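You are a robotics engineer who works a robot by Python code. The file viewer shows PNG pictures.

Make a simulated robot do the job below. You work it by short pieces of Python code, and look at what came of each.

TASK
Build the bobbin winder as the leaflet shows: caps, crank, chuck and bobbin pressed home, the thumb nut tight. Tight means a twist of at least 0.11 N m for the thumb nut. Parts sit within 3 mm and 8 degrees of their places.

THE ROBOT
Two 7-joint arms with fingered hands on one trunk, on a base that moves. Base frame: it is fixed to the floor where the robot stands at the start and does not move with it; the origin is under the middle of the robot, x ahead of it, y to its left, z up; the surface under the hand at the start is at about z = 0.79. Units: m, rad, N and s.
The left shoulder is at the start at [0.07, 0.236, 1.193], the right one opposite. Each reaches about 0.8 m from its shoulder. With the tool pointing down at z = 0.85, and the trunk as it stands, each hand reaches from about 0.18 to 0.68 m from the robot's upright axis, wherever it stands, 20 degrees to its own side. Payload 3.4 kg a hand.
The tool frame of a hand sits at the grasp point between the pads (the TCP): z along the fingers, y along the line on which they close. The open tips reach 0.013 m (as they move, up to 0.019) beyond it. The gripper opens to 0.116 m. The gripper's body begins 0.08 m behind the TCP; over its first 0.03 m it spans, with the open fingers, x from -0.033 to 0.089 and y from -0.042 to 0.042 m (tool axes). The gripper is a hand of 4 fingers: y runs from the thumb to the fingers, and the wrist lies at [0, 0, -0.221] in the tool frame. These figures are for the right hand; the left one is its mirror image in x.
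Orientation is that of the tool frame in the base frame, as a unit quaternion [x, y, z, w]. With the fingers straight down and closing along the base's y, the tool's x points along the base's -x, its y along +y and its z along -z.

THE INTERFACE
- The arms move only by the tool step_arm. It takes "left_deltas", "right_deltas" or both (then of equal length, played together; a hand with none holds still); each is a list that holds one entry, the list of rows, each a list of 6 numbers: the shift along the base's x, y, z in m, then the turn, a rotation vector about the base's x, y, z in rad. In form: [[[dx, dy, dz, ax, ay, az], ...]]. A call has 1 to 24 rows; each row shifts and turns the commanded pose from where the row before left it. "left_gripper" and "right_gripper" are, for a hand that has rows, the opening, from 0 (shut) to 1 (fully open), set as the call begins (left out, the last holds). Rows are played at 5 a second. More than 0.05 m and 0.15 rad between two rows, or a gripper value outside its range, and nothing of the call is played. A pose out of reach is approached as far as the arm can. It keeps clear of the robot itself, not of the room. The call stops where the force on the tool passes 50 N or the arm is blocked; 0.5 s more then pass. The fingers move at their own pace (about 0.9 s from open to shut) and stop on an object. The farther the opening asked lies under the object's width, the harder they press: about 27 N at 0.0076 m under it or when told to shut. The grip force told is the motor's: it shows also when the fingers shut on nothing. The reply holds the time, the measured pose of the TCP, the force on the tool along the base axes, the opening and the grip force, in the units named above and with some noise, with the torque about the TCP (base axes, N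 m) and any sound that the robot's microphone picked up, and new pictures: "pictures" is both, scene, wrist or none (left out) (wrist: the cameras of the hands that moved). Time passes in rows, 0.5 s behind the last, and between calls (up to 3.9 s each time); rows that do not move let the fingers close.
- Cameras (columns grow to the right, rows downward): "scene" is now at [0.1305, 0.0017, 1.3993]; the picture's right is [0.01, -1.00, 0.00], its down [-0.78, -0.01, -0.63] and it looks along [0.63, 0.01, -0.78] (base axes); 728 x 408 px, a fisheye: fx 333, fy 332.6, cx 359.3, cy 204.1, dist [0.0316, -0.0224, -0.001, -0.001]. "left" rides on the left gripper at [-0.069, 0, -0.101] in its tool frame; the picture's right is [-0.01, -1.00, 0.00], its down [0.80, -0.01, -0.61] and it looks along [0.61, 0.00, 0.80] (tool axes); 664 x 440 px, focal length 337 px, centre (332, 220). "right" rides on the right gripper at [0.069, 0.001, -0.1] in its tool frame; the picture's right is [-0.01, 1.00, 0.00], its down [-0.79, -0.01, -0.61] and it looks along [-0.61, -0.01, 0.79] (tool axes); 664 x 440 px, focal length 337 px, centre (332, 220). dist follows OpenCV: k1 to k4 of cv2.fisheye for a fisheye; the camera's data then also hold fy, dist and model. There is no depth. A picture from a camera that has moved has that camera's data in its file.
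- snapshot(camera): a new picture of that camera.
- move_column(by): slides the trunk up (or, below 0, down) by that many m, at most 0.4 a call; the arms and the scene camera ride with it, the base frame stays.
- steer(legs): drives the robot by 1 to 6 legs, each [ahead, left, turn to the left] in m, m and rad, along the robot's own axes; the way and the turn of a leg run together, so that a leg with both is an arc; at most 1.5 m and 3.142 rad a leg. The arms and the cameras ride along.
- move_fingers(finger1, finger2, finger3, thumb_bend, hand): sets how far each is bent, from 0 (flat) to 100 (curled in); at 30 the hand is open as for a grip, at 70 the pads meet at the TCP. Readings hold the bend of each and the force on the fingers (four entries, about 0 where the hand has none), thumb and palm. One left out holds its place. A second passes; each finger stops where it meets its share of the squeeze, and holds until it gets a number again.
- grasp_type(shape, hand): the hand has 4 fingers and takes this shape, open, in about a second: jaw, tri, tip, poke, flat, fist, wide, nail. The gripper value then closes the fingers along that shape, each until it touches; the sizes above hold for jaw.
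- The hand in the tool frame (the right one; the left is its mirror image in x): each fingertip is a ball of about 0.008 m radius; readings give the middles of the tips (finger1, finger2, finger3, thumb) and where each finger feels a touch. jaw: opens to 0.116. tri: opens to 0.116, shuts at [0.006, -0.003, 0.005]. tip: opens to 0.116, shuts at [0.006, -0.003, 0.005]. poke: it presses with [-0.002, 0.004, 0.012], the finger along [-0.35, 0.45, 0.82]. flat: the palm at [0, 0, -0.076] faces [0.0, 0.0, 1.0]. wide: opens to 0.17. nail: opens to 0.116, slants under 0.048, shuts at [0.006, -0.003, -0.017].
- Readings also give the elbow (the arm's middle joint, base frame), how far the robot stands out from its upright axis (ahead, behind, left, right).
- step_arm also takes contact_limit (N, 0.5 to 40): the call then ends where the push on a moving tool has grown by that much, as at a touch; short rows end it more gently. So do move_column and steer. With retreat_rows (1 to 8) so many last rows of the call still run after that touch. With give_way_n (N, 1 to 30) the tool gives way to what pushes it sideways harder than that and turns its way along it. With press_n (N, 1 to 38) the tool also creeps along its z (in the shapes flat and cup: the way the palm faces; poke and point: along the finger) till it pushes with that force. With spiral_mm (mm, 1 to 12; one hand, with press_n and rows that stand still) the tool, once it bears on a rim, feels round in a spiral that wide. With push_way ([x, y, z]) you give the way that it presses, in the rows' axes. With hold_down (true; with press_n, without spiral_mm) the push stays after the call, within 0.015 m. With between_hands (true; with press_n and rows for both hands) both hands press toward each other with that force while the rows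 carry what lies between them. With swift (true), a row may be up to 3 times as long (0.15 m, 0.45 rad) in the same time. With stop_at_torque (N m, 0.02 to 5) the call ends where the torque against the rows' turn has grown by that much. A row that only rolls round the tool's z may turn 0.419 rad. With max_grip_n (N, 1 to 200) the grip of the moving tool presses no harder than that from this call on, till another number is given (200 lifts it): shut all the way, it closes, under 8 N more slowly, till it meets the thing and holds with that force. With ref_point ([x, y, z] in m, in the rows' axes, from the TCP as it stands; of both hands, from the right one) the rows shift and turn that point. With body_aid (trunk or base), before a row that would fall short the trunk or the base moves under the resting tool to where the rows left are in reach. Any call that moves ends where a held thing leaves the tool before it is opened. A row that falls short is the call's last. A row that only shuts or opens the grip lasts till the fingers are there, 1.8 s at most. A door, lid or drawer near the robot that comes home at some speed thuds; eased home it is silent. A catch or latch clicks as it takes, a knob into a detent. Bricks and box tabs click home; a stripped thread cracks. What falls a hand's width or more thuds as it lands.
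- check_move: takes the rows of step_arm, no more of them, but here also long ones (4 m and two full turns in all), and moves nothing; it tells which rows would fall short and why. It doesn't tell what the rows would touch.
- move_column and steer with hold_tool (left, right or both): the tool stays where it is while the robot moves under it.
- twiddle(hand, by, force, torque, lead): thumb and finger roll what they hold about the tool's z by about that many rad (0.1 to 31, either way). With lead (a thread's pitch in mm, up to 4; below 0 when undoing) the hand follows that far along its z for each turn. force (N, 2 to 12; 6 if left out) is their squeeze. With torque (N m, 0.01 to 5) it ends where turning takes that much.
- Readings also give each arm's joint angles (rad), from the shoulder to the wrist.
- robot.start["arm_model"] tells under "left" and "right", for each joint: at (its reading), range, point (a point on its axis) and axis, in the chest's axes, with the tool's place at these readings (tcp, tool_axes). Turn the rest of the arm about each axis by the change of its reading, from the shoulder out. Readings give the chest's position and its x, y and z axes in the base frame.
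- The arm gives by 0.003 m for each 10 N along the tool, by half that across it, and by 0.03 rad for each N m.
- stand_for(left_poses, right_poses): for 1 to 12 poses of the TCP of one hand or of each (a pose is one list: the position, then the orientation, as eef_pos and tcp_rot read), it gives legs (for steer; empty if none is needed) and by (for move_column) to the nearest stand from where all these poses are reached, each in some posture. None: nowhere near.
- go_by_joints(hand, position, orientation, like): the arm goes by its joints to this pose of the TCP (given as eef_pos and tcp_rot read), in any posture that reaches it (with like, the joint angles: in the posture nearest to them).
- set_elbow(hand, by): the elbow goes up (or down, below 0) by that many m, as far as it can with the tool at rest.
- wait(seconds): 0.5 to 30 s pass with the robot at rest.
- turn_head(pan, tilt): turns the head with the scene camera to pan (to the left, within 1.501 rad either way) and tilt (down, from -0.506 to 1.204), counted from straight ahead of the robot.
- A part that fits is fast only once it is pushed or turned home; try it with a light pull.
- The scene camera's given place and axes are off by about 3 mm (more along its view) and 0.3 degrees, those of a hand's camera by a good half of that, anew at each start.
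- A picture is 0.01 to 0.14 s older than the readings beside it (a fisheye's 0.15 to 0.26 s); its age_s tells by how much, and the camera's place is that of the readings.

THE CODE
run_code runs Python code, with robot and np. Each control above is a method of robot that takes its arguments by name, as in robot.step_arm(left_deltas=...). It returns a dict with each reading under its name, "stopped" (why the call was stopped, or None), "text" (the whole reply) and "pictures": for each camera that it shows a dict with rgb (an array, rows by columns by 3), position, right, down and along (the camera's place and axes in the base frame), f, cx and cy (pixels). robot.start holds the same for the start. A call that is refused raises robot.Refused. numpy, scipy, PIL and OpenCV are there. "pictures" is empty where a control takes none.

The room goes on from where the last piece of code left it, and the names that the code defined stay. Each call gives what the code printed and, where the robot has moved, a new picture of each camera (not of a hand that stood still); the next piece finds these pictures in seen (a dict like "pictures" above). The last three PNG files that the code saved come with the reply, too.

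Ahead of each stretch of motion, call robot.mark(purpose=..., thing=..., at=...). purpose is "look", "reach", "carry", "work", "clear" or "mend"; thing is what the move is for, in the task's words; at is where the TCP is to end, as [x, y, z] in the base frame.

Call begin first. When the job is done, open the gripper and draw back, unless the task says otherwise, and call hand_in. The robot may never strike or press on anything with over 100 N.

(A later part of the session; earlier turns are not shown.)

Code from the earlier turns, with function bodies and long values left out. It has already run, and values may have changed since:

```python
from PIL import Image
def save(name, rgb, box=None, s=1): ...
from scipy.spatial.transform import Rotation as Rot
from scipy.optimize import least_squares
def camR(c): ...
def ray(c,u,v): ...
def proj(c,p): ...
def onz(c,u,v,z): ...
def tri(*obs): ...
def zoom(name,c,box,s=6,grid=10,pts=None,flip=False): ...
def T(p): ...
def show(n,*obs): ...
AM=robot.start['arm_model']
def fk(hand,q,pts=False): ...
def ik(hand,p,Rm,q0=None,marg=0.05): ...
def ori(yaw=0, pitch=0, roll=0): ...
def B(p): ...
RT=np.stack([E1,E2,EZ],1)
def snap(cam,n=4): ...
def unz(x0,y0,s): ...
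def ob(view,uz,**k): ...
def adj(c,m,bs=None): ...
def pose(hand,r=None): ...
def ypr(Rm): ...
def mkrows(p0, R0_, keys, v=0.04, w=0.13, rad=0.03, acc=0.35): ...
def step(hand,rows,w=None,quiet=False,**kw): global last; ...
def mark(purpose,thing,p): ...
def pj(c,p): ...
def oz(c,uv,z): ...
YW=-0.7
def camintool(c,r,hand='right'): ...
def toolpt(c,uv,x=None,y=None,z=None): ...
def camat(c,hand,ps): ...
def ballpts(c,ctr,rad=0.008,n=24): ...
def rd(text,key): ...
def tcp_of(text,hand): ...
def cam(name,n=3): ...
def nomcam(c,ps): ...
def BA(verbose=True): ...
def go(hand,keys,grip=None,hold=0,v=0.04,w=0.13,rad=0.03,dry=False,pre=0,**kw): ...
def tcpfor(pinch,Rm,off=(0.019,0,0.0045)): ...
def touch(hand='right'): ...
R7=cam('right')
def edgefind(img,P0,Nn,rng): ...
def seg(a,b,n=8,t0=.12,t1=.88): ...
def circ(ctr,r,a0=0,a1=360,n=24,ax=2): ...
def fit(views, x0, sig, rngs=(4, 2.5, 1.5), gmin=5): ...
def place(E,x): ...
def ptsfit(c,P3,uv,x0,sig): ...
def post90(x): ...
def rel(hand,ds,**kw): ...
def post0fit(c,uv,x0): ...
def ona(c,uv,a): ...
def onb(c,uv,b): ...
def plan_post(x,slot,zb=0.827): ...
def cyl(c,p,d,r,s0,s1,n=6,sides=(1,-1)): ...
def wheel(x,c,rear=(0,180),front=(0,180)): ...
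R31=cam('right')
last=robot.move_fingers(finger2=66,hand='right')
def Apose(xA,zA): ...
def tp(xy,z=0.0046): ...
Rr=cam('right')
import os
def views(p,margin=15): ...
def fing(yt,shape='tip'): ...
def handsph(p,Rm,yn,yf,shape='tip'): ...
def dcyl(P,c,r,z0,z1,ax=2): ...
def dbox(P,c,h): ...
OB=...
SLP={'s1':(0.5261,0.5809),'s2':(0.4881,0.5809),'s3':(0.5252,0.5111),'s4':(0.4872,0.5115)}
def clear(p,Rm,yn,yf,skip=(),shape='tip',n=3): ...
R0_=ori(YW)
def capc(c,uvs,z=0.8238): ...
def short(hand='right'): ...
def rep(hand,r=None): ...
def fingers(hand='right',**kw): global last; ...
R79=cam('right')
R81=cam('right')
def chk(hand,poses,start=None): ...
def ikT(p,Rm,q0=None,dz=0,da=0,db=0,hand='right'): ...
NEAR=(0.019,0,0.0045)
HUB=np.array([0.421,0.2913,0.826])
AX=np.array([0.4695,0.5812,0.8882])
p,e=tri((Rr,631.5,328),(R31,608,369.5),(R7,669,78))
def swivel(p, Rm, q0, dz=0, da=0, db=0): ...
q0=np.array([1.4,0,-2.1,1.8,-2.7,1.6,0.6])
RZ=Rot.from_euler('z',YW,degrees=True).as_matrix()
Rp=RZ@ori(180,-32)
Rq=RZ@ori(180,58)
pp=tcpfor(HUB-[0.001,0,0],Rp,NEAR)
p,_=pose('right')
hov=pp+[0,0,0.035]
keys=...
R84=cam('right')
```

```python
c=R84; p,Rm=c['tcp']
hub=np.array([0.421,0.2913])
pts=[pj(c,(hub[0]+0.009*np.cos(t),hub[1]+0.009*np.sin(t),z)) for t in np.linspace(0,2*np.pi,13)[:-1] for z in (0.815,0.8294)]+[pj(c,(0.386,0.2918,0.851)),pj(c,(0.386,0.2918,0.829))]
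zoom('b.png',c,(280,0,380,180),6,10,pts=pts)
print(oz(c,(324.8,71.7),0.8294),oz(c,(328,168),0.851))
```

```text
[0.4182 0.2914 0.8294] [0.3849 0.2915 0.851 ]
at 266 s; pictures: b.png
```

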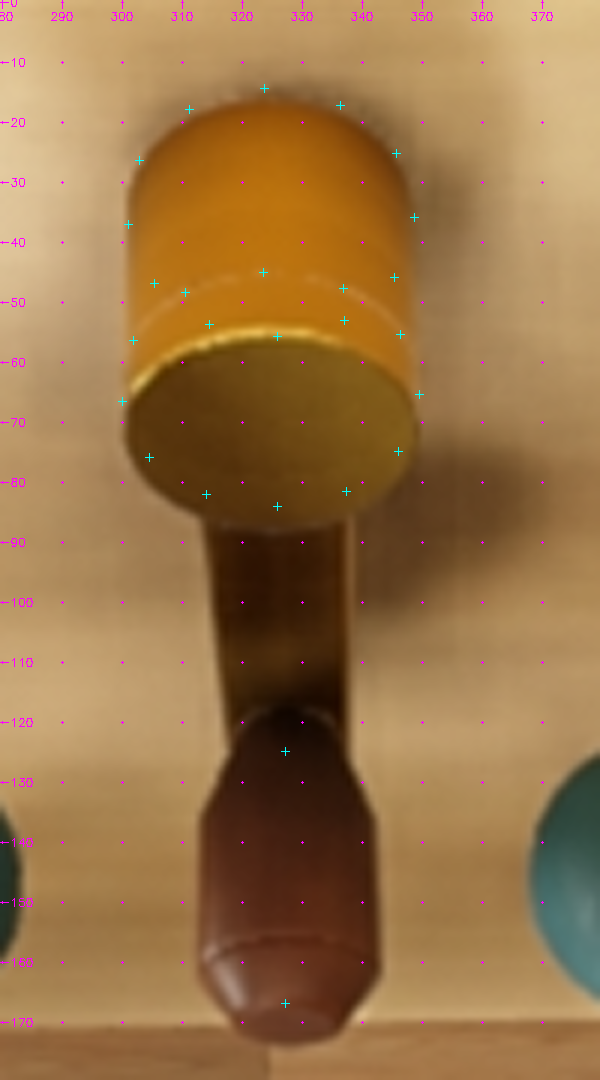

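```python
tgt=tcpfor((0.4188,0.2914,0.8260),Rm,NEAR); d=tgt-p; print(tgt,d)
rel('right',[[d[0]/3,d[1]/3,d[2]*f] for f in (0.28,0.28,0.24)]+[[0,0,d[2]*0.1],[0,0,d[2]*0.1]],contact_limit=2.5)
R85=cam('right'); zoom('b.png',R85,(230,80,430,280),5,10)
print(pose('right')[0]+pose('right')[1]@NEAR)
```

```text
[0.405  0.2916 0.8398] [-0.0009  0.0007 -0.0361]
t=267.9 right p=[0.4055 0.2923 0.839 ] ypr=[178.9 -31.8   0.7] F=[-0.2  0.3 -0.3] Tq=[-0.02  0.04  0.01] w=0.028 g=0.1 ff=[0.0, 0.1, 0.1, 0.0, 0.0, 0.1] stop= []
[0.4193 0.2921 0.8252]
at 268 s; pictures: scene, right, b.png
```

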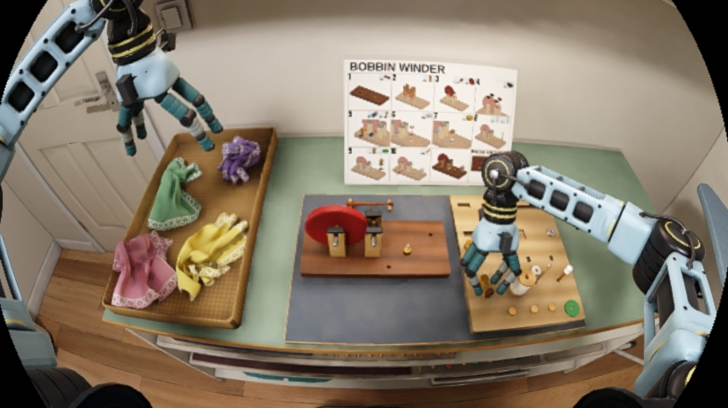

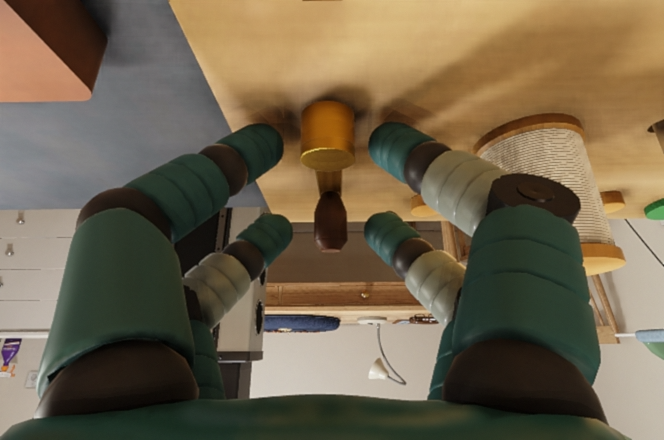

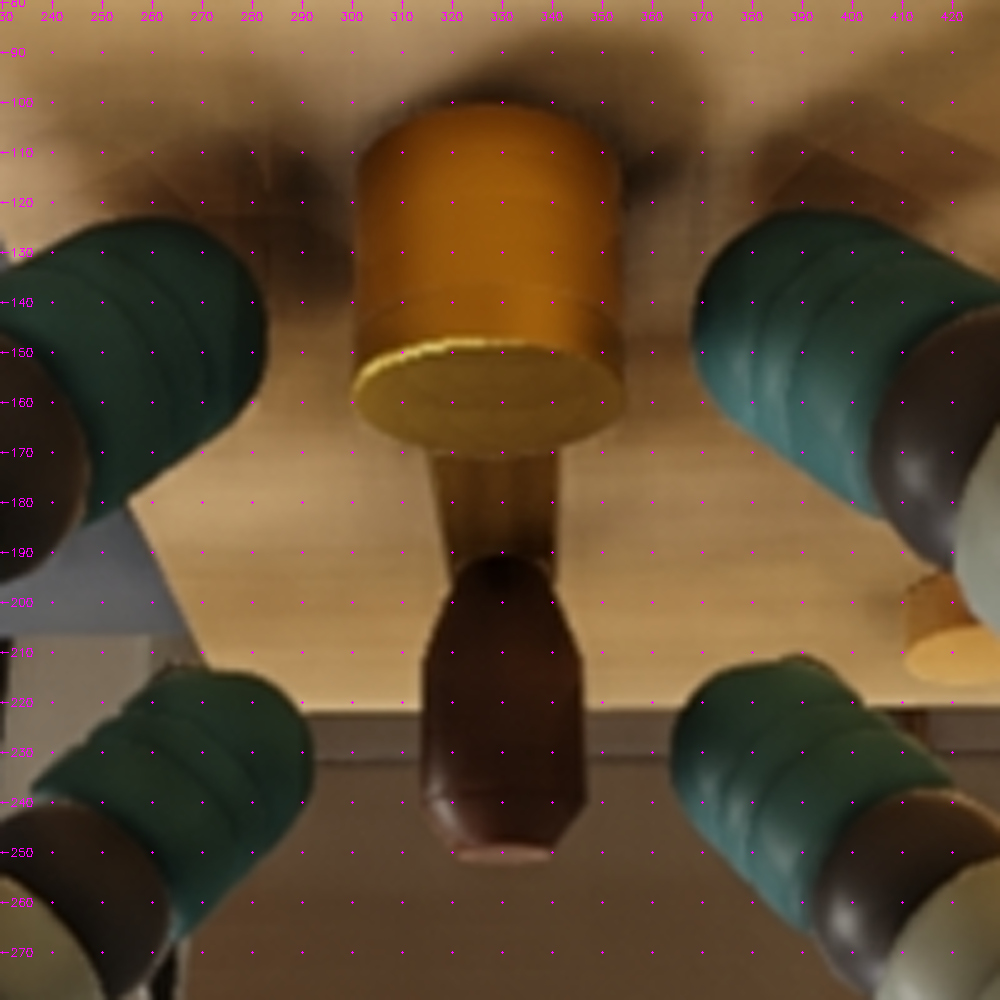

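```python
for nm,o in (('hub top',[(R84,324.8,71.7),(R85,327.4,158.8),(R81,325.8,121),(R79,327.3,87.3)]),('knob top',[(R84,328,170.5),(R85,330,250.3),(Rr,631.5,328)])):
    q,e=tri(*o); print(nm,T(q),e)
c=R85; p,Rm=c['tcp']
print(oz(c,(327.4,158.8),0.8300), oz(c,(327,100),0.815))
step('right',np.zeros((6,6)),0.0,max_grip_n=18); touch()
R86=cam('right'); zoom('b.png',R86,(230,80,430,280),5,10)
```

```text
hub top [0.4202 0.2914 0.8311] [[-0.4, -0.5], [0.9, 0.4], [-0.4, 1.7], [0.7, -1.6]]
knob top [0.3858 0.2917 0.8519] [[-0.7, -1.6], [0.8, 0.1], [0.9, 0.7]]
[0.4186 0.2918 0.83  ] [0.429  0.2915 0.815 ]
t=269.9 right p=[0.4052 0.2924 0.8388] ypr=[178.9 -31.9   0.7] F=[-2.4 -0.3 -0.9] Tq=[-0.05  0.07  0.02] w=0.011 g=12.5 ff=[12.1, 11.2, 11.0, 0.0, 11.8, 0.1] stop= []
[[0.019, 0.0143, 0.0037], [-0.0193, 0.012, 0.0043], [-0.0189, -0.0113, 0.004], [0.0185, -0.0135, 0.0036]] ['right_touch: [[0.0198, 0.0102, 0.0029], [-0.0186, 0.0068, 0.0046], [-0.0189, -0.0058, 0.004], [0.0203, -0.0082, 0.0026]]']
at 270 s; pictures: scene, right, b.png
```

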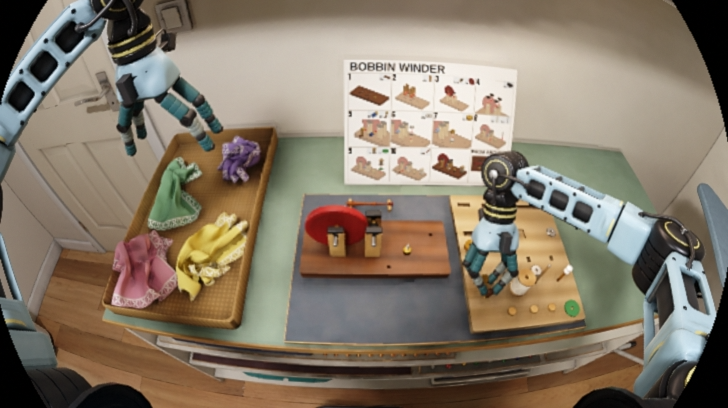

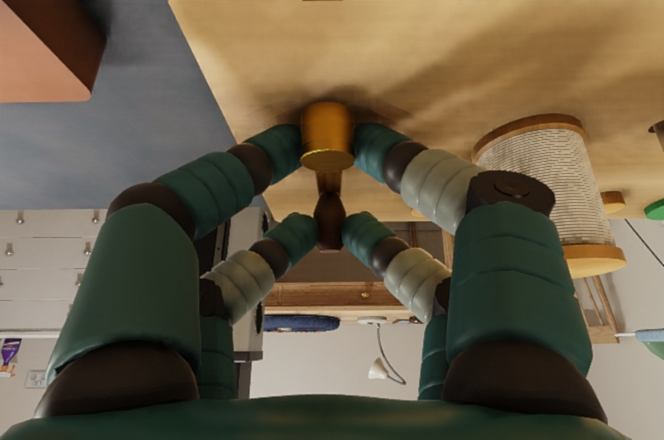

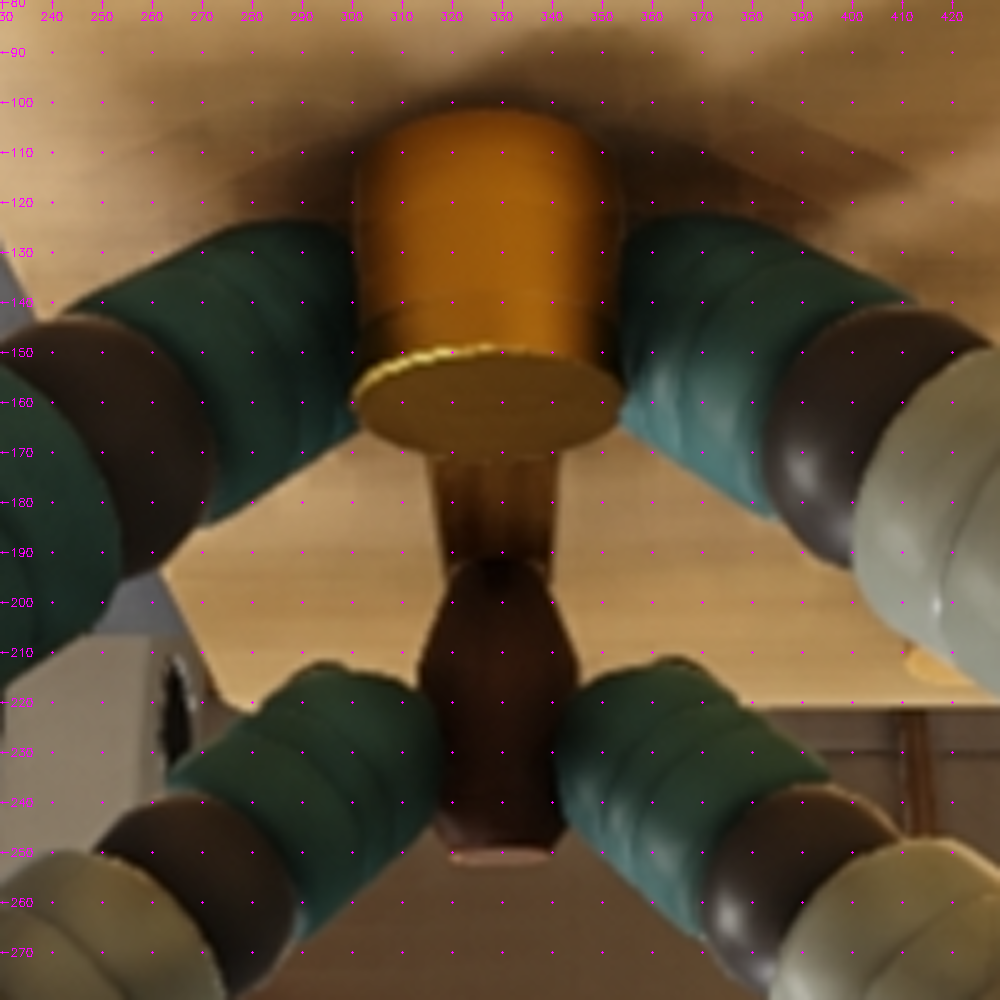

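```python
p,Rm=R86['tcp']
CK={'mouth':Rm.T@(np.array([0.4196,0.2917,0.815])-p),'ax':Rm.T@np.array([0,0,-1.]),'top':Rm.T@(np.array([0.4196,0.2917,0.8311])-p)}; print(CK)
mark('carry','crank',tcpfor(AX,Rq,NEAR))
rel('right',[[0,0,0.002],[0,0,0.004],[0,0,0.005],[0,0,0.006],[0,0,0.006]]); touch()
R87=cam('right'); zoom('b.png',R87,(230,20,430,280),4,10)
```

```text
{'mouth': array([0.0248, 0.0005, 0.0126]), 'ax': array([0.5289, 0.0021, 0.8487]), 'top': array([ 0.0163,  0.0004, -0.0011])}
t=271.4 right p=[0.4051 0.2912 0.8625] ypr=[178.8 -31.8   0.9] F=[ 0.6 -0.3  0.9] Tq=[-0.02 -0.01 -0.01] w=0.0111 g=12.7 ff=[11.5, 11.2, 10.9, 0.1, 11.6, 0.0] stop= []
[[0.019, 0.0143, 0.0037], [-0.0193, 0.012, 0.0043], [-0.0189, -0.0113, 0.004], [0.0185, -0.0135, 0.0036]] ['right_touch: [[0.0197, 0.0097, 0.003], [-0.0192, 0.0066, 0.0054], [-0.0184, -0.0054, 0.005], [0.0204, -0.0084, 0.0031]]']
at 271 s; pictures: scene, right, b.png
```

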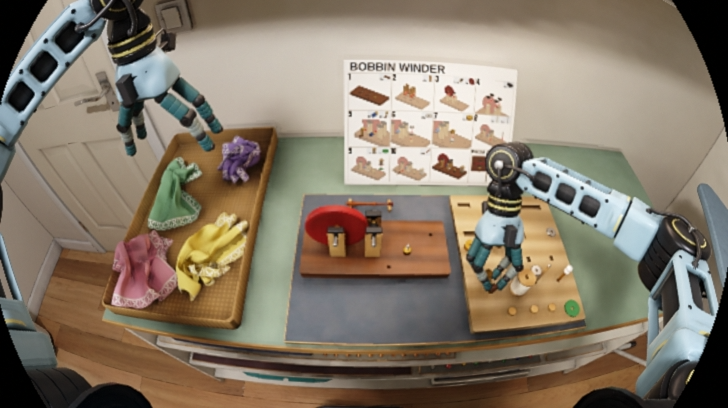

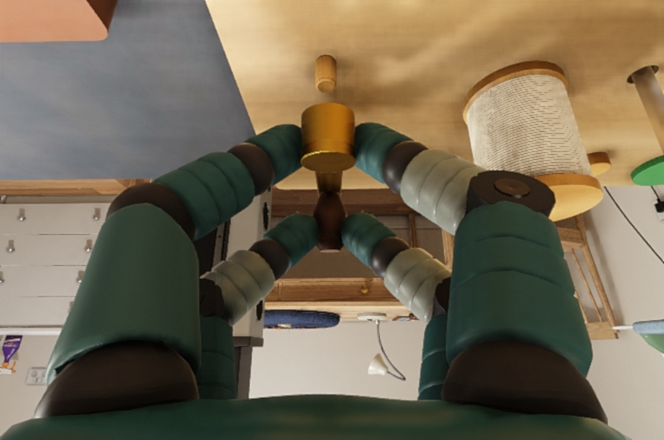

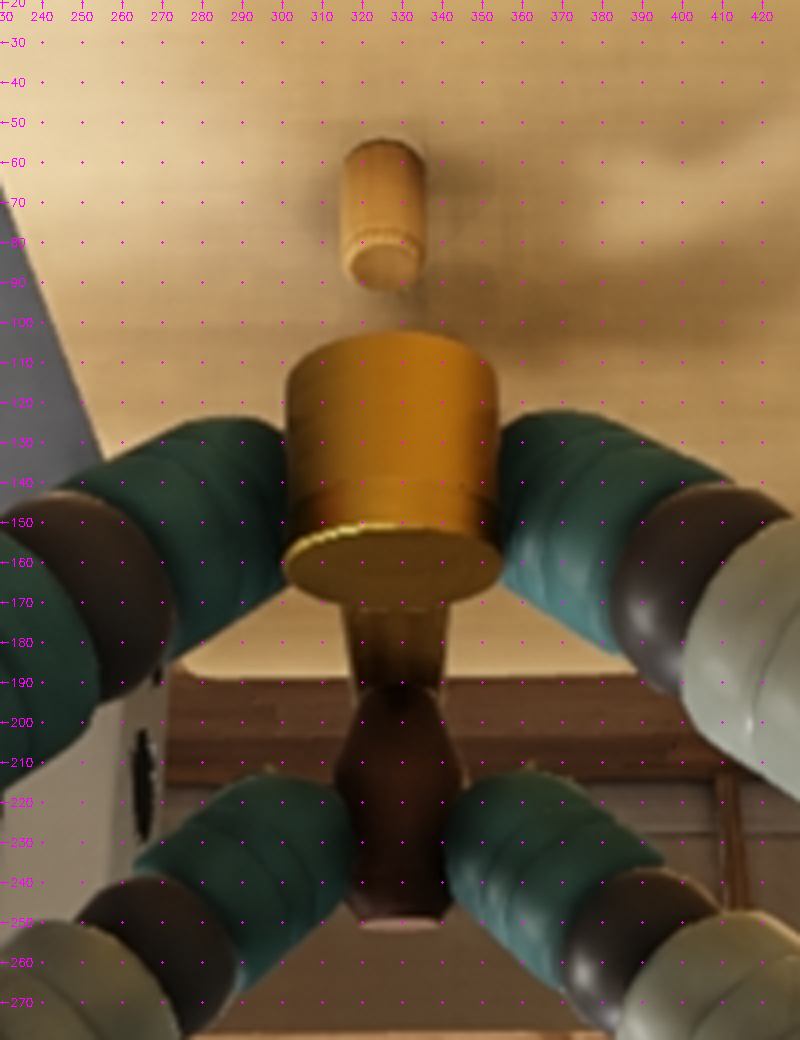

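```python
p,Rm=pose('right')
AXD=RZ@np.array([1.,0,0])
def aim(Rg,axt,want):
    v=Rg@axt; k=np.cross(v,want); return Rot.from_rotvec(k/np.linalg.norm(k)*np.arcsin(min(1,np.linalg.norm(k)))).as_matrix()@Rg if np.linalg.norm(k)>1e-9 else Rg
CK['mouth']=CK['mouth']+Rm.T@np.array([-0.0007,0,0])
Rq=aim(RZ@ori(180,58),CK['ax'],AXD); print(ypr(Rq))
so=np.array([0.4656,0.5812,0.8882])-0.012*AXD
pq=so-Rq@CK['mouth']; print(pq)
keys=[((0.407,0.305,0.905),ori(179.3,-25)),((0.41,0.44,0.925),ori(179.3,18)),((0.418,0.565,0.895),ori(179.3,52)),(pq-0.012*AXD+[0,0,0.002],Rq,0.02),(pq,Rq,0.012)]
rows=go('right',keys,dry=True)
P0,R0x=p.copy(),Rm.copy(); worst=[]
for r in rows:
    P0=P0+T(r[:3]); R0x=Rot.from_rotvec(T(r[3:])).as_matrix()@R0x; worst.append(clear(P0,R0x,0.014,0.012,skip=['hub','knob','arm'],n=1)[0])
print(sorted(worst)[:4])
```

```text
[178.9033  58.063   -0.9308]
[0.4298 0.5821 0.8745]
16 every row is in reach
right fingertips at the last pose, as now bent (base frame): [[0.631, 0.35, 0.888], [0.613, 0.36, 0.856], [0.622, 0.381, 0.856], [0.641, 0.375, 0.887]]
[(15.6, 'waxle', 'near+'), (23.7, 'waxle', 'near+'), (25.9, 'waxle', 'near-'), (28.0, 'waxle', 'near-')]
at 271 s; pictures: scene
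```

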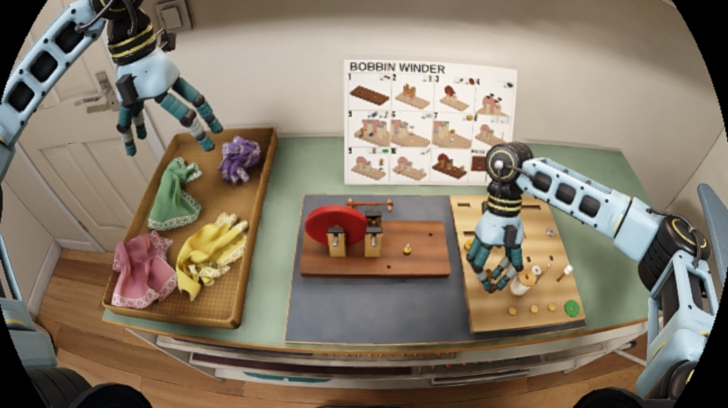

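```python
go('right',keys,hold=2,w=0.11); touch(); print(last['right_joint angles'],T(last['right_elbow']))
R88=cam('right'); S=cam('scene')
zoom('b.png',R88,(230,20,430,280),4,10)
```

```text
t=276.3 right p=[0.4297 0.5828 0.8745] ypr=[178.9  58.   -1.3] F=[-0.4  0.4 -0.4] Tq=[0.01 0.03 0.01] w=0.0117 g=12.9 ff=[12.4, 11.0, 10.7, 0.0, 13.1, 0.0] stop= []
[[0.019, 0.0143, 0.0037], [-0.0193, 0.012, 0.0043], [-0.0189, -0.0113, 0.004], [0.0175, -0.0117, 0.0041]] ['right_touch: [[0.0207, 0.0084, 0.0021], [-0.0199, 0.0071, 0.0057], [-0.0186, -0.0057, 0.005], [0.0182, -0.0079, 0.0023]]']
[1.41, -0.073, -2.149, 1.901, -2.765, 1.726, 0.679] [0.352  0.3379 1.1379]
at 276 s; pictures: scene, right, b.png
```

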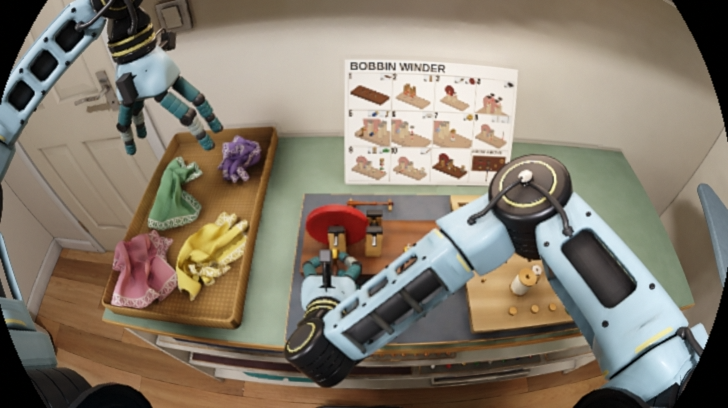

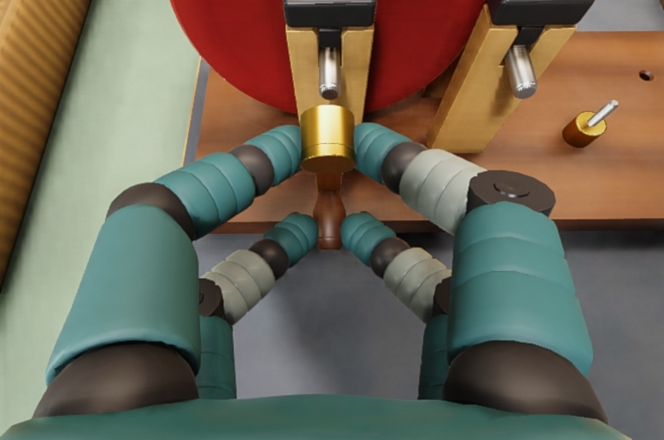

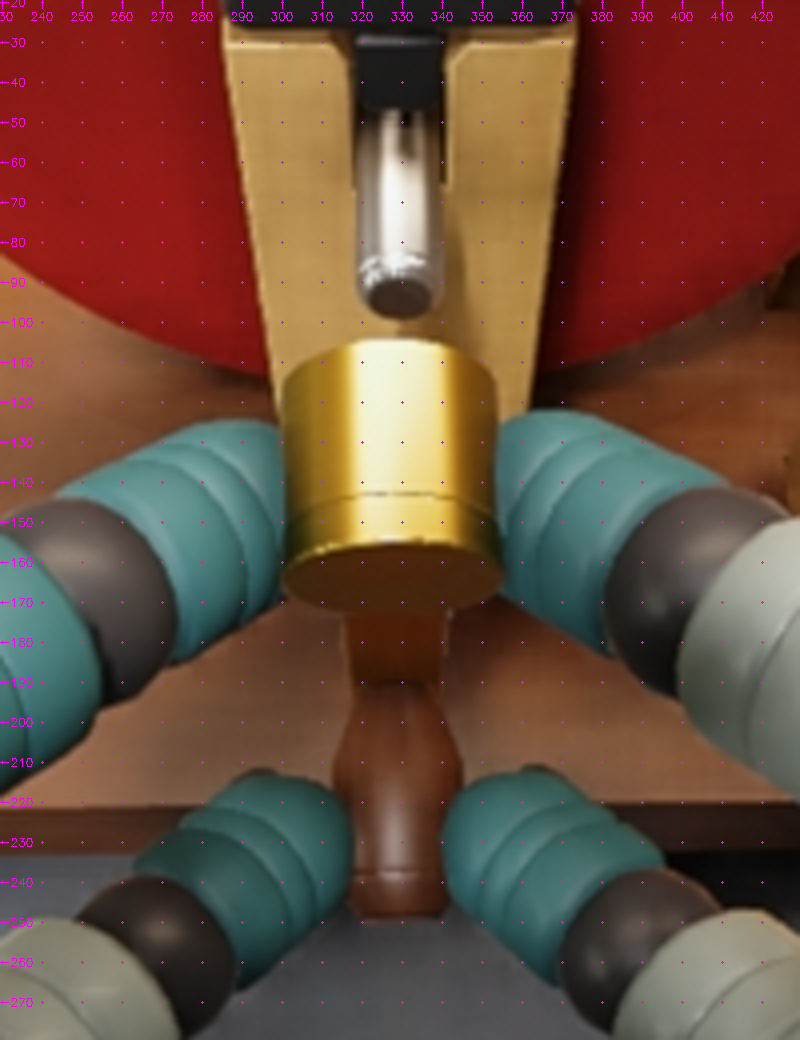

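```python
def side(name,cs,box,s=6,grid=10,ptss=None):
    ims=[]
    for i,c in enumerate(cs):
        zoom('tmp.png',c,box,s,grid,pts=None if ptss is None else ptss[i]); ims.append(np.array(Image.open('tmp.png')))
    os.remove('tmp.png'); Image.fromarray(np.concatenate(ims,1)).save(name)
side('a.png',[R85,R88],(292,92,364,182),10)
side('b.png',[R85,R88],(300,180,360,260),10)
```

```text
at 276 s; pictures: a.png, b.png
```

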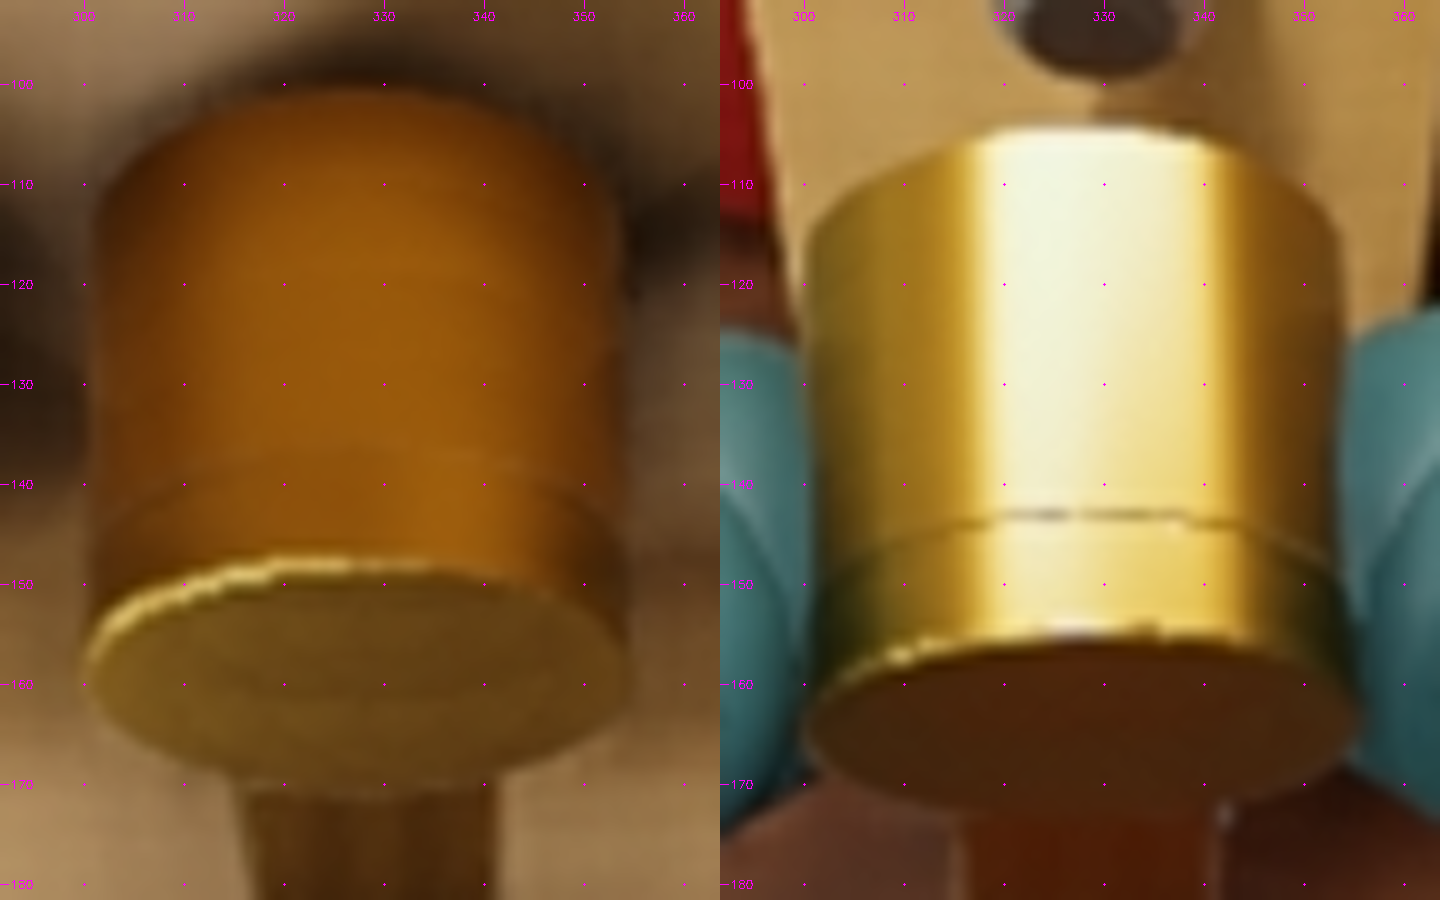

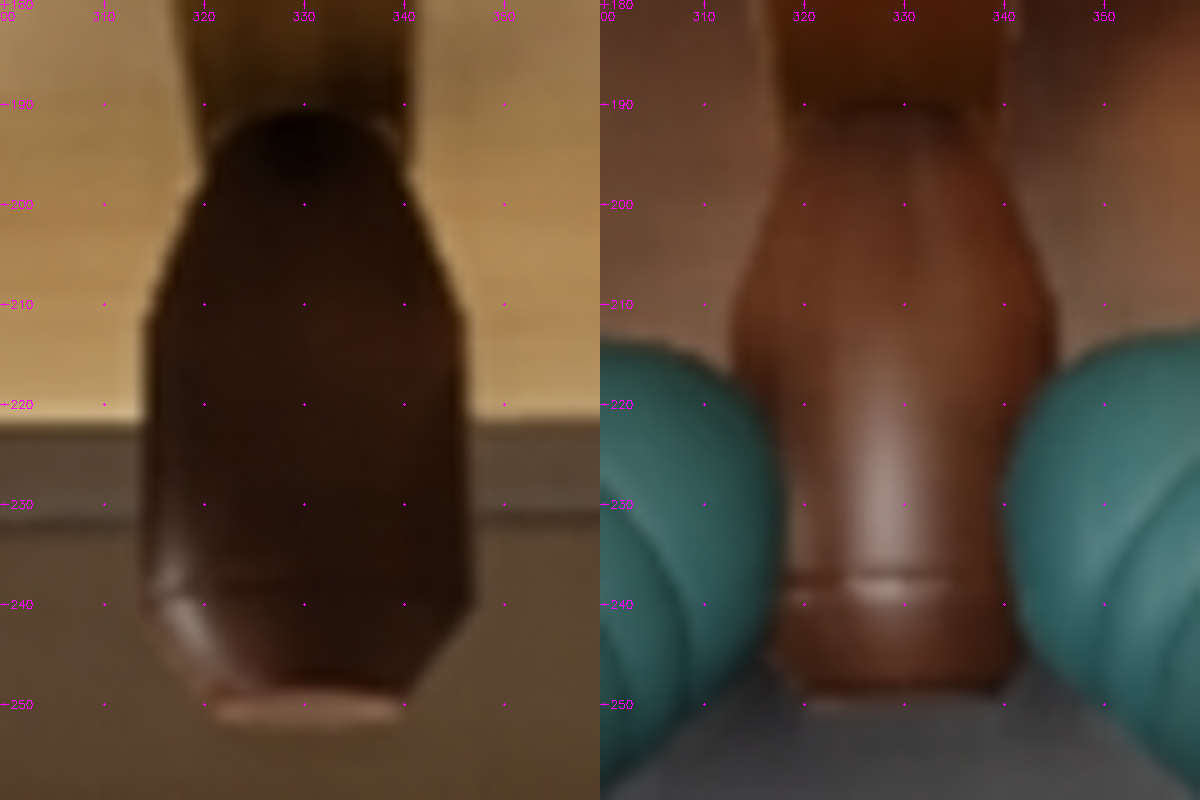

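```python
def ptool(c,P):  # project tool-frame points
    p,Rm=c['tcp']; return np.array([pj(c,p+Rm@q) for q in np.atleast_2d(P)])
p5,R5_=R85['tcp']
feat=[(0.4196+0.009,100.3,104.2),(0.4196+0.009,136.8,143.0),(0.4196+0.0087,148.5,155.3),(0.4196-0.0087,171.0,173.2),(0.3852+0.0045,190.5,189.8),(0.3852+0.007,238,238),(0.3852+0.0043,248.3,248.5),(0.3852-0.0043,252.6,250.5)]
Pt=[]
for a,v0,v1 in feat:
    q=ona(R85,(328,v0),a); Pt.append(R5_.T@(q-p5)); print(q.round(4))
Pt=np.array(Pt)
wd=[R5_.T@(ona(R85,uv,a)-p5) for uv,a in (((300,159.5),0.4196),((354.8,159),0.4196),((313.8,214),0.3852),((346.3,214),0.3852))]
def tr(x,P): return Rot.from_rotvec([0,x[0],0]).apply(P)+[x[1],0,x[2]]
def f(x):
    uv=ptool(R88,tr(x,Pt)); w=ptool(R88,tr(x,np.array(wd)))
    return np.r_[uv[:,1]-[k[2] for k in feat],(w[1,0]-w[0,0]-55.7),(w[3,0]-w[2,0]-32.9)]
s=least_squares(f,[0,0,0],x_scale=[0.1,0.003,0.003]); print(np.degrees(s.x[0]),s.x[1:],s.fun.round(2))
J=s.jac; print(np.sqrt(np.diag(np.linalg.inv(J.T@J)))*0.3)
m0=R5_.T@(np.array([0.4196,0.2917,0.815])-p5); a0=R5_.T@np.array([0,0,-1.])
m1=tr(s.x,m0); a1=Rot.from_rotvec([0,s.x[0],0]).apply(a0)
p,Rm=R88['tcp']; print('mouth',p+Rm@m1,'axis',Rm@a1)
print('axle end',ona(R88,(329.4,93.3),0.4656),oz(R88,(329.4,93.3),0.8882))
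for uv in [(285.7,30),(372.7,29.5)]: print(oz(R88,uv,0.899),ona(R88,uv,0.4819))
zoom('a.png',R88,(290,20,380,110),12,10)
```

```text
[0.4286 0.2912 0.8148]
[0.4286 0.2912 0.8284]
[0.4283 0.2912 0.8323]
[0.4109 0.2919 0.8302]
[0.3897 0.2926 0.8275]
[0.3922 0.2926 0.8488]
[0.3895 0.2927 0.8521]
[0.3809 0.293  0.8515]
4.048421521232051 [-0.0007 -0.0004] [-0.34  0.02  0.03  0.42 -0.54  0.29 -0.33  0.48 -0.51 -0.49]
[0.0035 0.0002 0.0003]
mouth [0.452  0.5823 0.8898] axis [ 0.9977 -0.0118  0.0672]
axle end [0.4656 0.5814 0.8874] [0.4649 0.5814 0.8882]
[0.4827 0.596  0.899 ] [0.4819 0.5959 0.8997]
[0.4823 0.5663 0.899 ] [0.4819 0.5663 0.8994]
at 276 s; pictures: a.png
```

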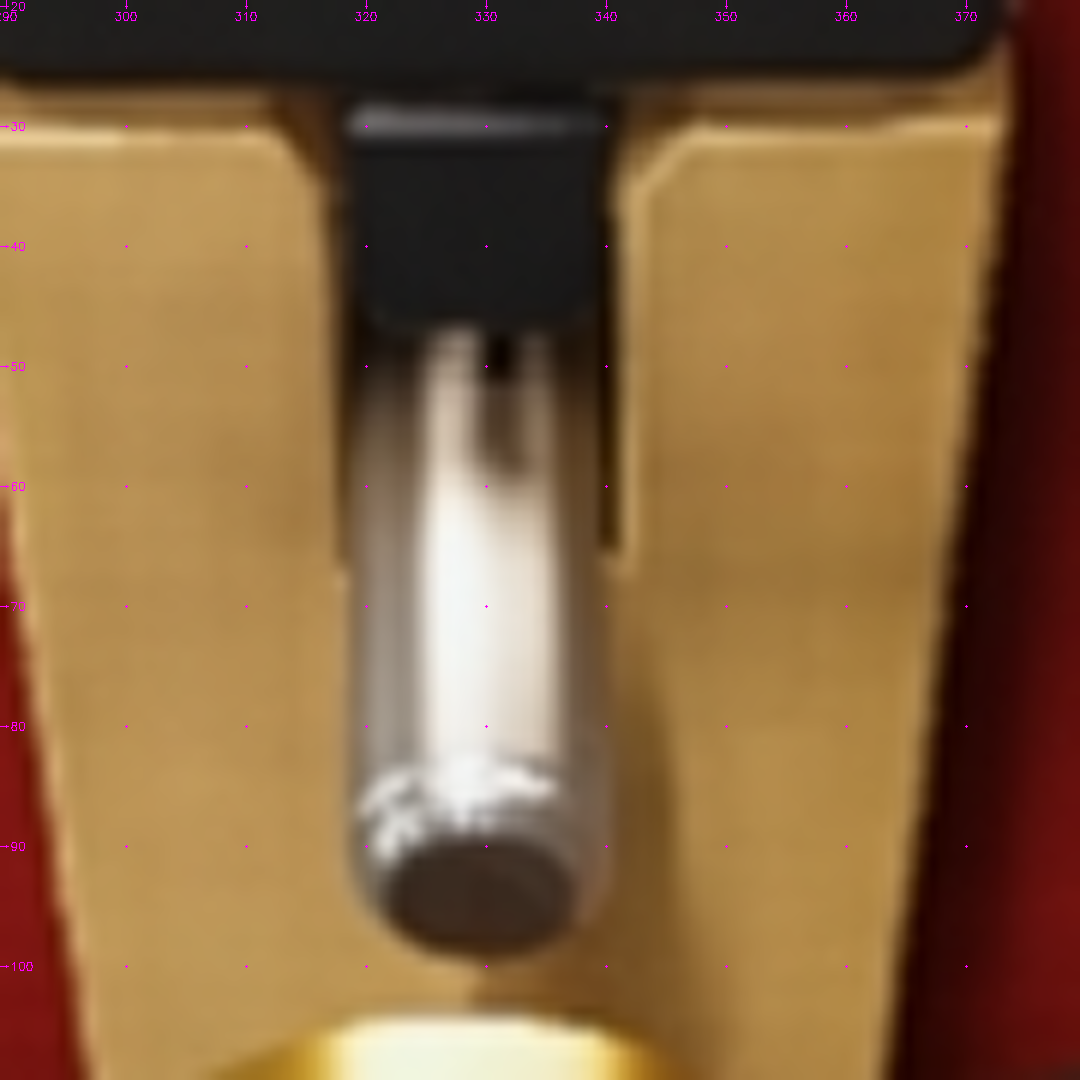

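```python
def ell(c,ctr,ax,r,n=72):
    ax=ax/np.linalg.norm(ax); u=np.cross(ax,[0,1,0]); u/=np.linalg.norm(u); v=np.cross(ax,u)
    t=np.linspace(0,2*np.pi,n,endpoint=False); return np.array([pj(c,ctr+r*(np.cos(k)*u+np.sin(k)*v)) for k in t])
def ext(c,ctr,ax,r):
    e=ell(c,ctr,ax,r); return e[:,0].min(),e[:,0].max(),e[:,1].min(),e[:,1].max()
def model(c,x,sh):
    top=np.array([x[0],x[1],x[2]]); th=x[3]; ax=np.array([np.sin(th),0,-np.cos(th)]); arm=np.array([-np.cos(th),0,-np.sin(th)])
    R_,L,Lr,ka,kh,kr,khr,krr=sh
    t=ext(c,top,ax,R_-0.0002); mo=ext(c,top+L*ax,ax,R_); ri=ext(c,top+Lr*ax,ax,R_); kt=ext(c,top+ka*arm-kh*ax,ax,kr)
    return t,mo,ri,kt
obs={'R85':(300.4,354.4,148.5,171.0,100.3,136.8,248.3,252.6,19),'R88':(300.2,355.2,155.3,173.2,104.2,143.0,248.5,250.5,19),'R84':(300.7,349.2,56.2,88.6,16.3,45,167.8,174.2,17.5)}
def f(z):
    sh=[0.009,z[8],z[9],z[10],z[11],z[12],0,0]; r=[]
    for nm,x in (('R85',z[0:4]),('R84',z[0:4]),('R88',z[4:8])):
        t,mo,ri,kt=model(globals()[nm],x,sh); o=obs[nm]; w=0.5 if nm=='R84' else 1
        d=np.array([t[2]-o[2],t[3]-o[3],mo[2]-o[4],ri[2]-o[5],kt[2]-o[6],kt[3]-o[7]])
        if nm=='R84': d=d-0.8*d.mean()
        r+=list(w*d)+[w*(t[1]-t[0]-(o[1]-o[0])),0.3*((t[0]+t[1]-o[0]-o[1])/2) if nm=='R84' else (t[0]+t[1]-o[0]-o[1])/2,0.5*(kt[1]-kt[0]-o[8])]
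    r+=[(z[0]-0.4202)/0.001*0.3,(z[2]-0.8311)/0.001*0.3]
    return np.array(r)
z0=np.array([0.42,0.2915,0.831,0.1,0.436,0.5823,0.888,1.74,0.016,0.004,0.035,0.022,0.0042])
s=least_squares(f,z0,x_scale=[.001]*3+[.02]+[.001]*3+[.02]+[.001]*5); z=s.x
print(z.round(4),np.degrees(z[[3,7]]),s.fun.round(1)); print((np.sqrt(np.diag(np.linalg.inv(s.jac.T@s.jac)))*0.4).round(4))
axw=np.array([np.sin(z[7]),0,-np.cos(z[7])]); mouth=z[4:7]+z[8]*axw; print('mouth',mouth)
```

```text
[0.4192 0.2917 0.831  0.116  0.4356 0.5824 0.8889 1.7573 0.0162 0.0038 0.0344 0.0241 0.0039] [  6.6487 100.6835] [-0.1 -0.   0.1 -0.1  0.7 -0.6  0.2  0.1  0.1 -0.2 -0.2 -0.   0.5 -0.1  0.  -0.1 -0.4  0.  -0.1  0.4 -0.1 -0.1  0.1 -0.2 -0.  -0.   0.1 -0.3 -0. ]
[0.0005 0.0001 0.0003 0.008  0.0003 0.0001 0.0006 0.0085 0.0002 0.0001 0.0014 0.0003 0.0001]
mouth [0.4515 0.5824 0.8919]
at 276 s; pictures: none, as the robot has not moved
```

```python
p,Rm=R88['tcp']; CK['mouth']=Rm.T@(mouth-p); CK['ax']=Rm.T@(RZ@axw); SH=z[8:13].copy()
Rq=aim(Rm,CK['ax'],AXD); print(ypr(Rq))
so=np.array([0.4652,0.5814,0.8878])-0.006*AXD
pq=so-Rq@CK['mouth']; print(pq)
mark('carry','crank',pq+0.019*AXD)
go('right',[(pq,Rq,0.006)],w=0.06,hold=2); touch()
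R89=cam('right')
zoom('a.png',R89,(292,60,364,182),9); zoom('b.png',R89,(300,180,360,260),10)
```

```text
[179.278   47.2881  -0.9005]
[0.4346 0.5819 0.8747]
t=277.9 right p=[0.4354 0.5822 0.8741] ypr=[179.   47.2  -1.2] F=[ 0.7 -0.  -0.5] Tq=[0.   0.   0.01] w=0.0117 g=12.7 ff=[12.1, 10.9, 10.8, 0.0, 12.4, 0.0] stop= []
[[0.019, 0.0143, 0.0037], [-0.0193, 0.012, 0.0043], [-0.0189, -0.0113, 0.004], [0.0175, -0.0117, 0.0041]] ['right_touch: [[0.0199, 0.0089, 0.0023], [-0.0189, 0.007, 0.005], [-0.0192, -0.0064, 0.0047], [0.0188, -0.0078, 0.0024]]']
at 278 s; pictures: scene, right, a.png, b.png
```

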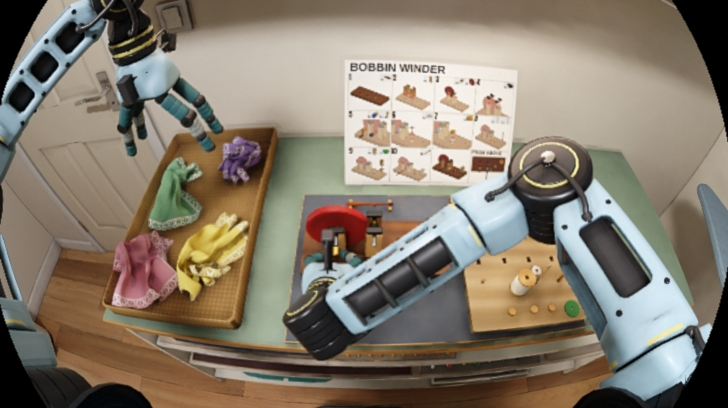

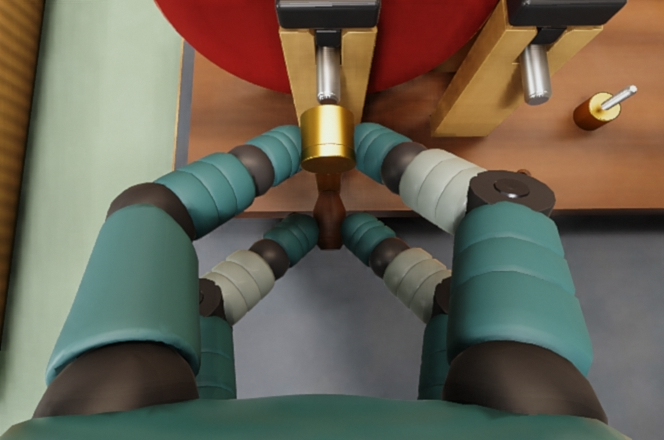

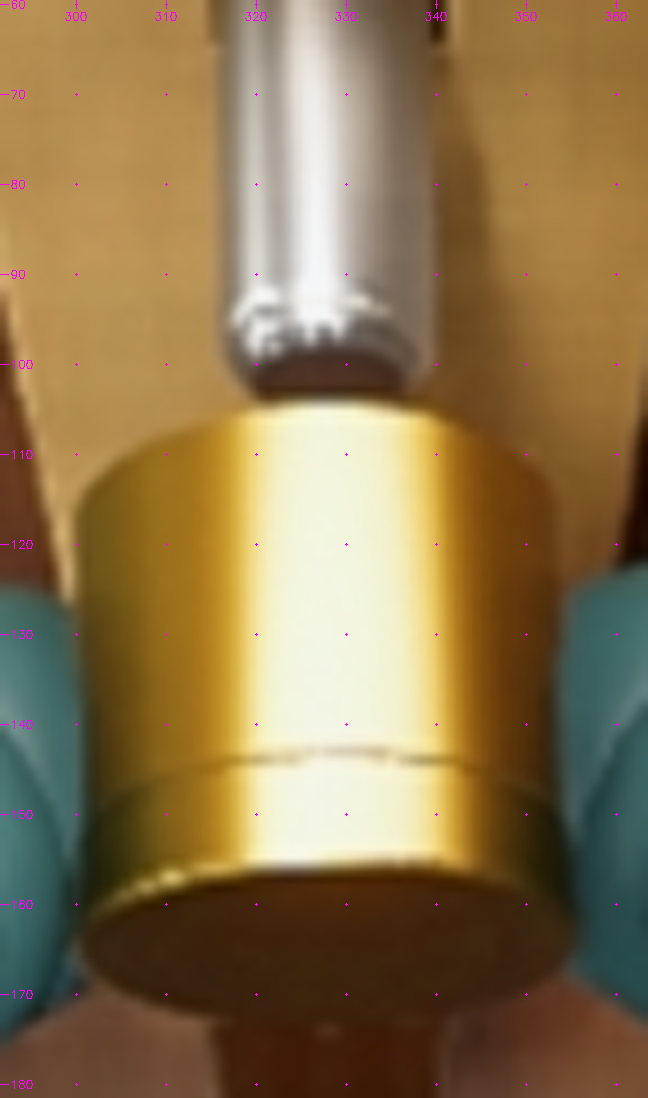

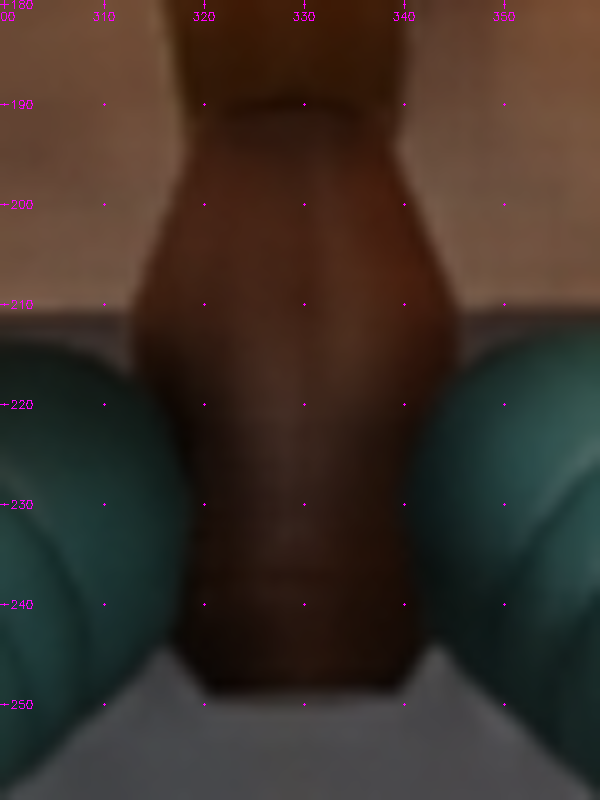

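```python
c=R89; p,Rm=c['tcp']; print('mouth',p+Rm@CK['mouth'],Rm@CK['ax'])
print('axle',ona(c,(327.9,102),0.4652),oz(c,(327.9,102),0.8878))
zoom('a.png',R89,(270,10,390,70),10,10)
print(np.round(pj(c,p+Rm@CK['mouth']),1))
```

```text
mouth [0.4601 0.5817 0.8872] [ 0.9999 -0.015  -0.0014]
axle [0.4652 0.5813 0.8883] [0.4655 0.5813 0.8878]
[326.9 118.1]
at 278 s; pictures: a.png
```

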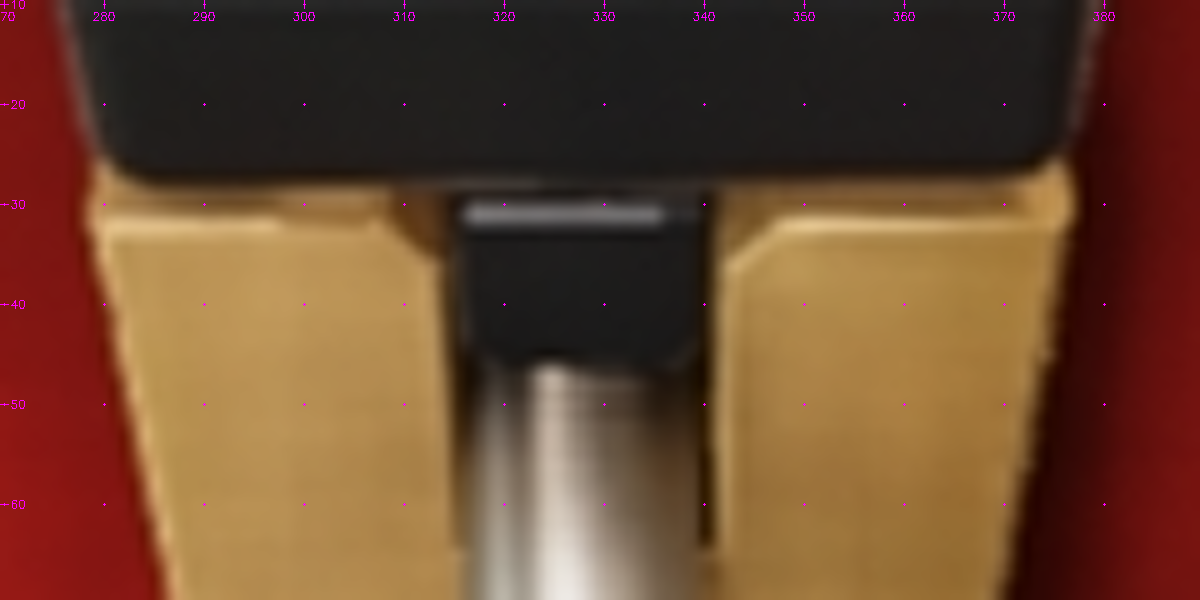

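```python
mark('work','crank',p+0.019*AXD)
rel('right',[0.002*AXD+[0,-0.0002,0.0004]]*2+[0.002*AXD]*10,contact_limit=5); touch()
R90c=cam('right'); p,Rm=R90c['tcp']; print('mouth',p+Rm@CK['mouth'])
zoom('a.png',R90c,(260,20,400,182),7)
```

```text
t=280.9 right p=[0.4586 0.5836 0.8756] ypr=[179.3  46.9  -1. ] F=[-4.5 -0.3 -1.6] Tq=[-0.02  0.03 -0.04] w=0.0109 g=13.4 ff=[13.2, 12.2, 12.1, 0.0, 13.4, 0.0] stop= ['heard: snap']
[[0.0197, 0.0125, 0.0042], [-0.0193, 0.012, 0.0043], [-0.0189, -0.0113, 0.004], [0.0175, -0.0117, 0.0041]] ['right_touch: [[0.0204, 0.009, 0.0022], [-0.0195, 0.0071, 0.0047], [-0.02, -0.0061, 0.0045], [0.0198, -0.0074, 0.0028]]']
mouth [0.4834 0.5832 0.8886]
at 281 s; pictures: scene, right, a.png
```

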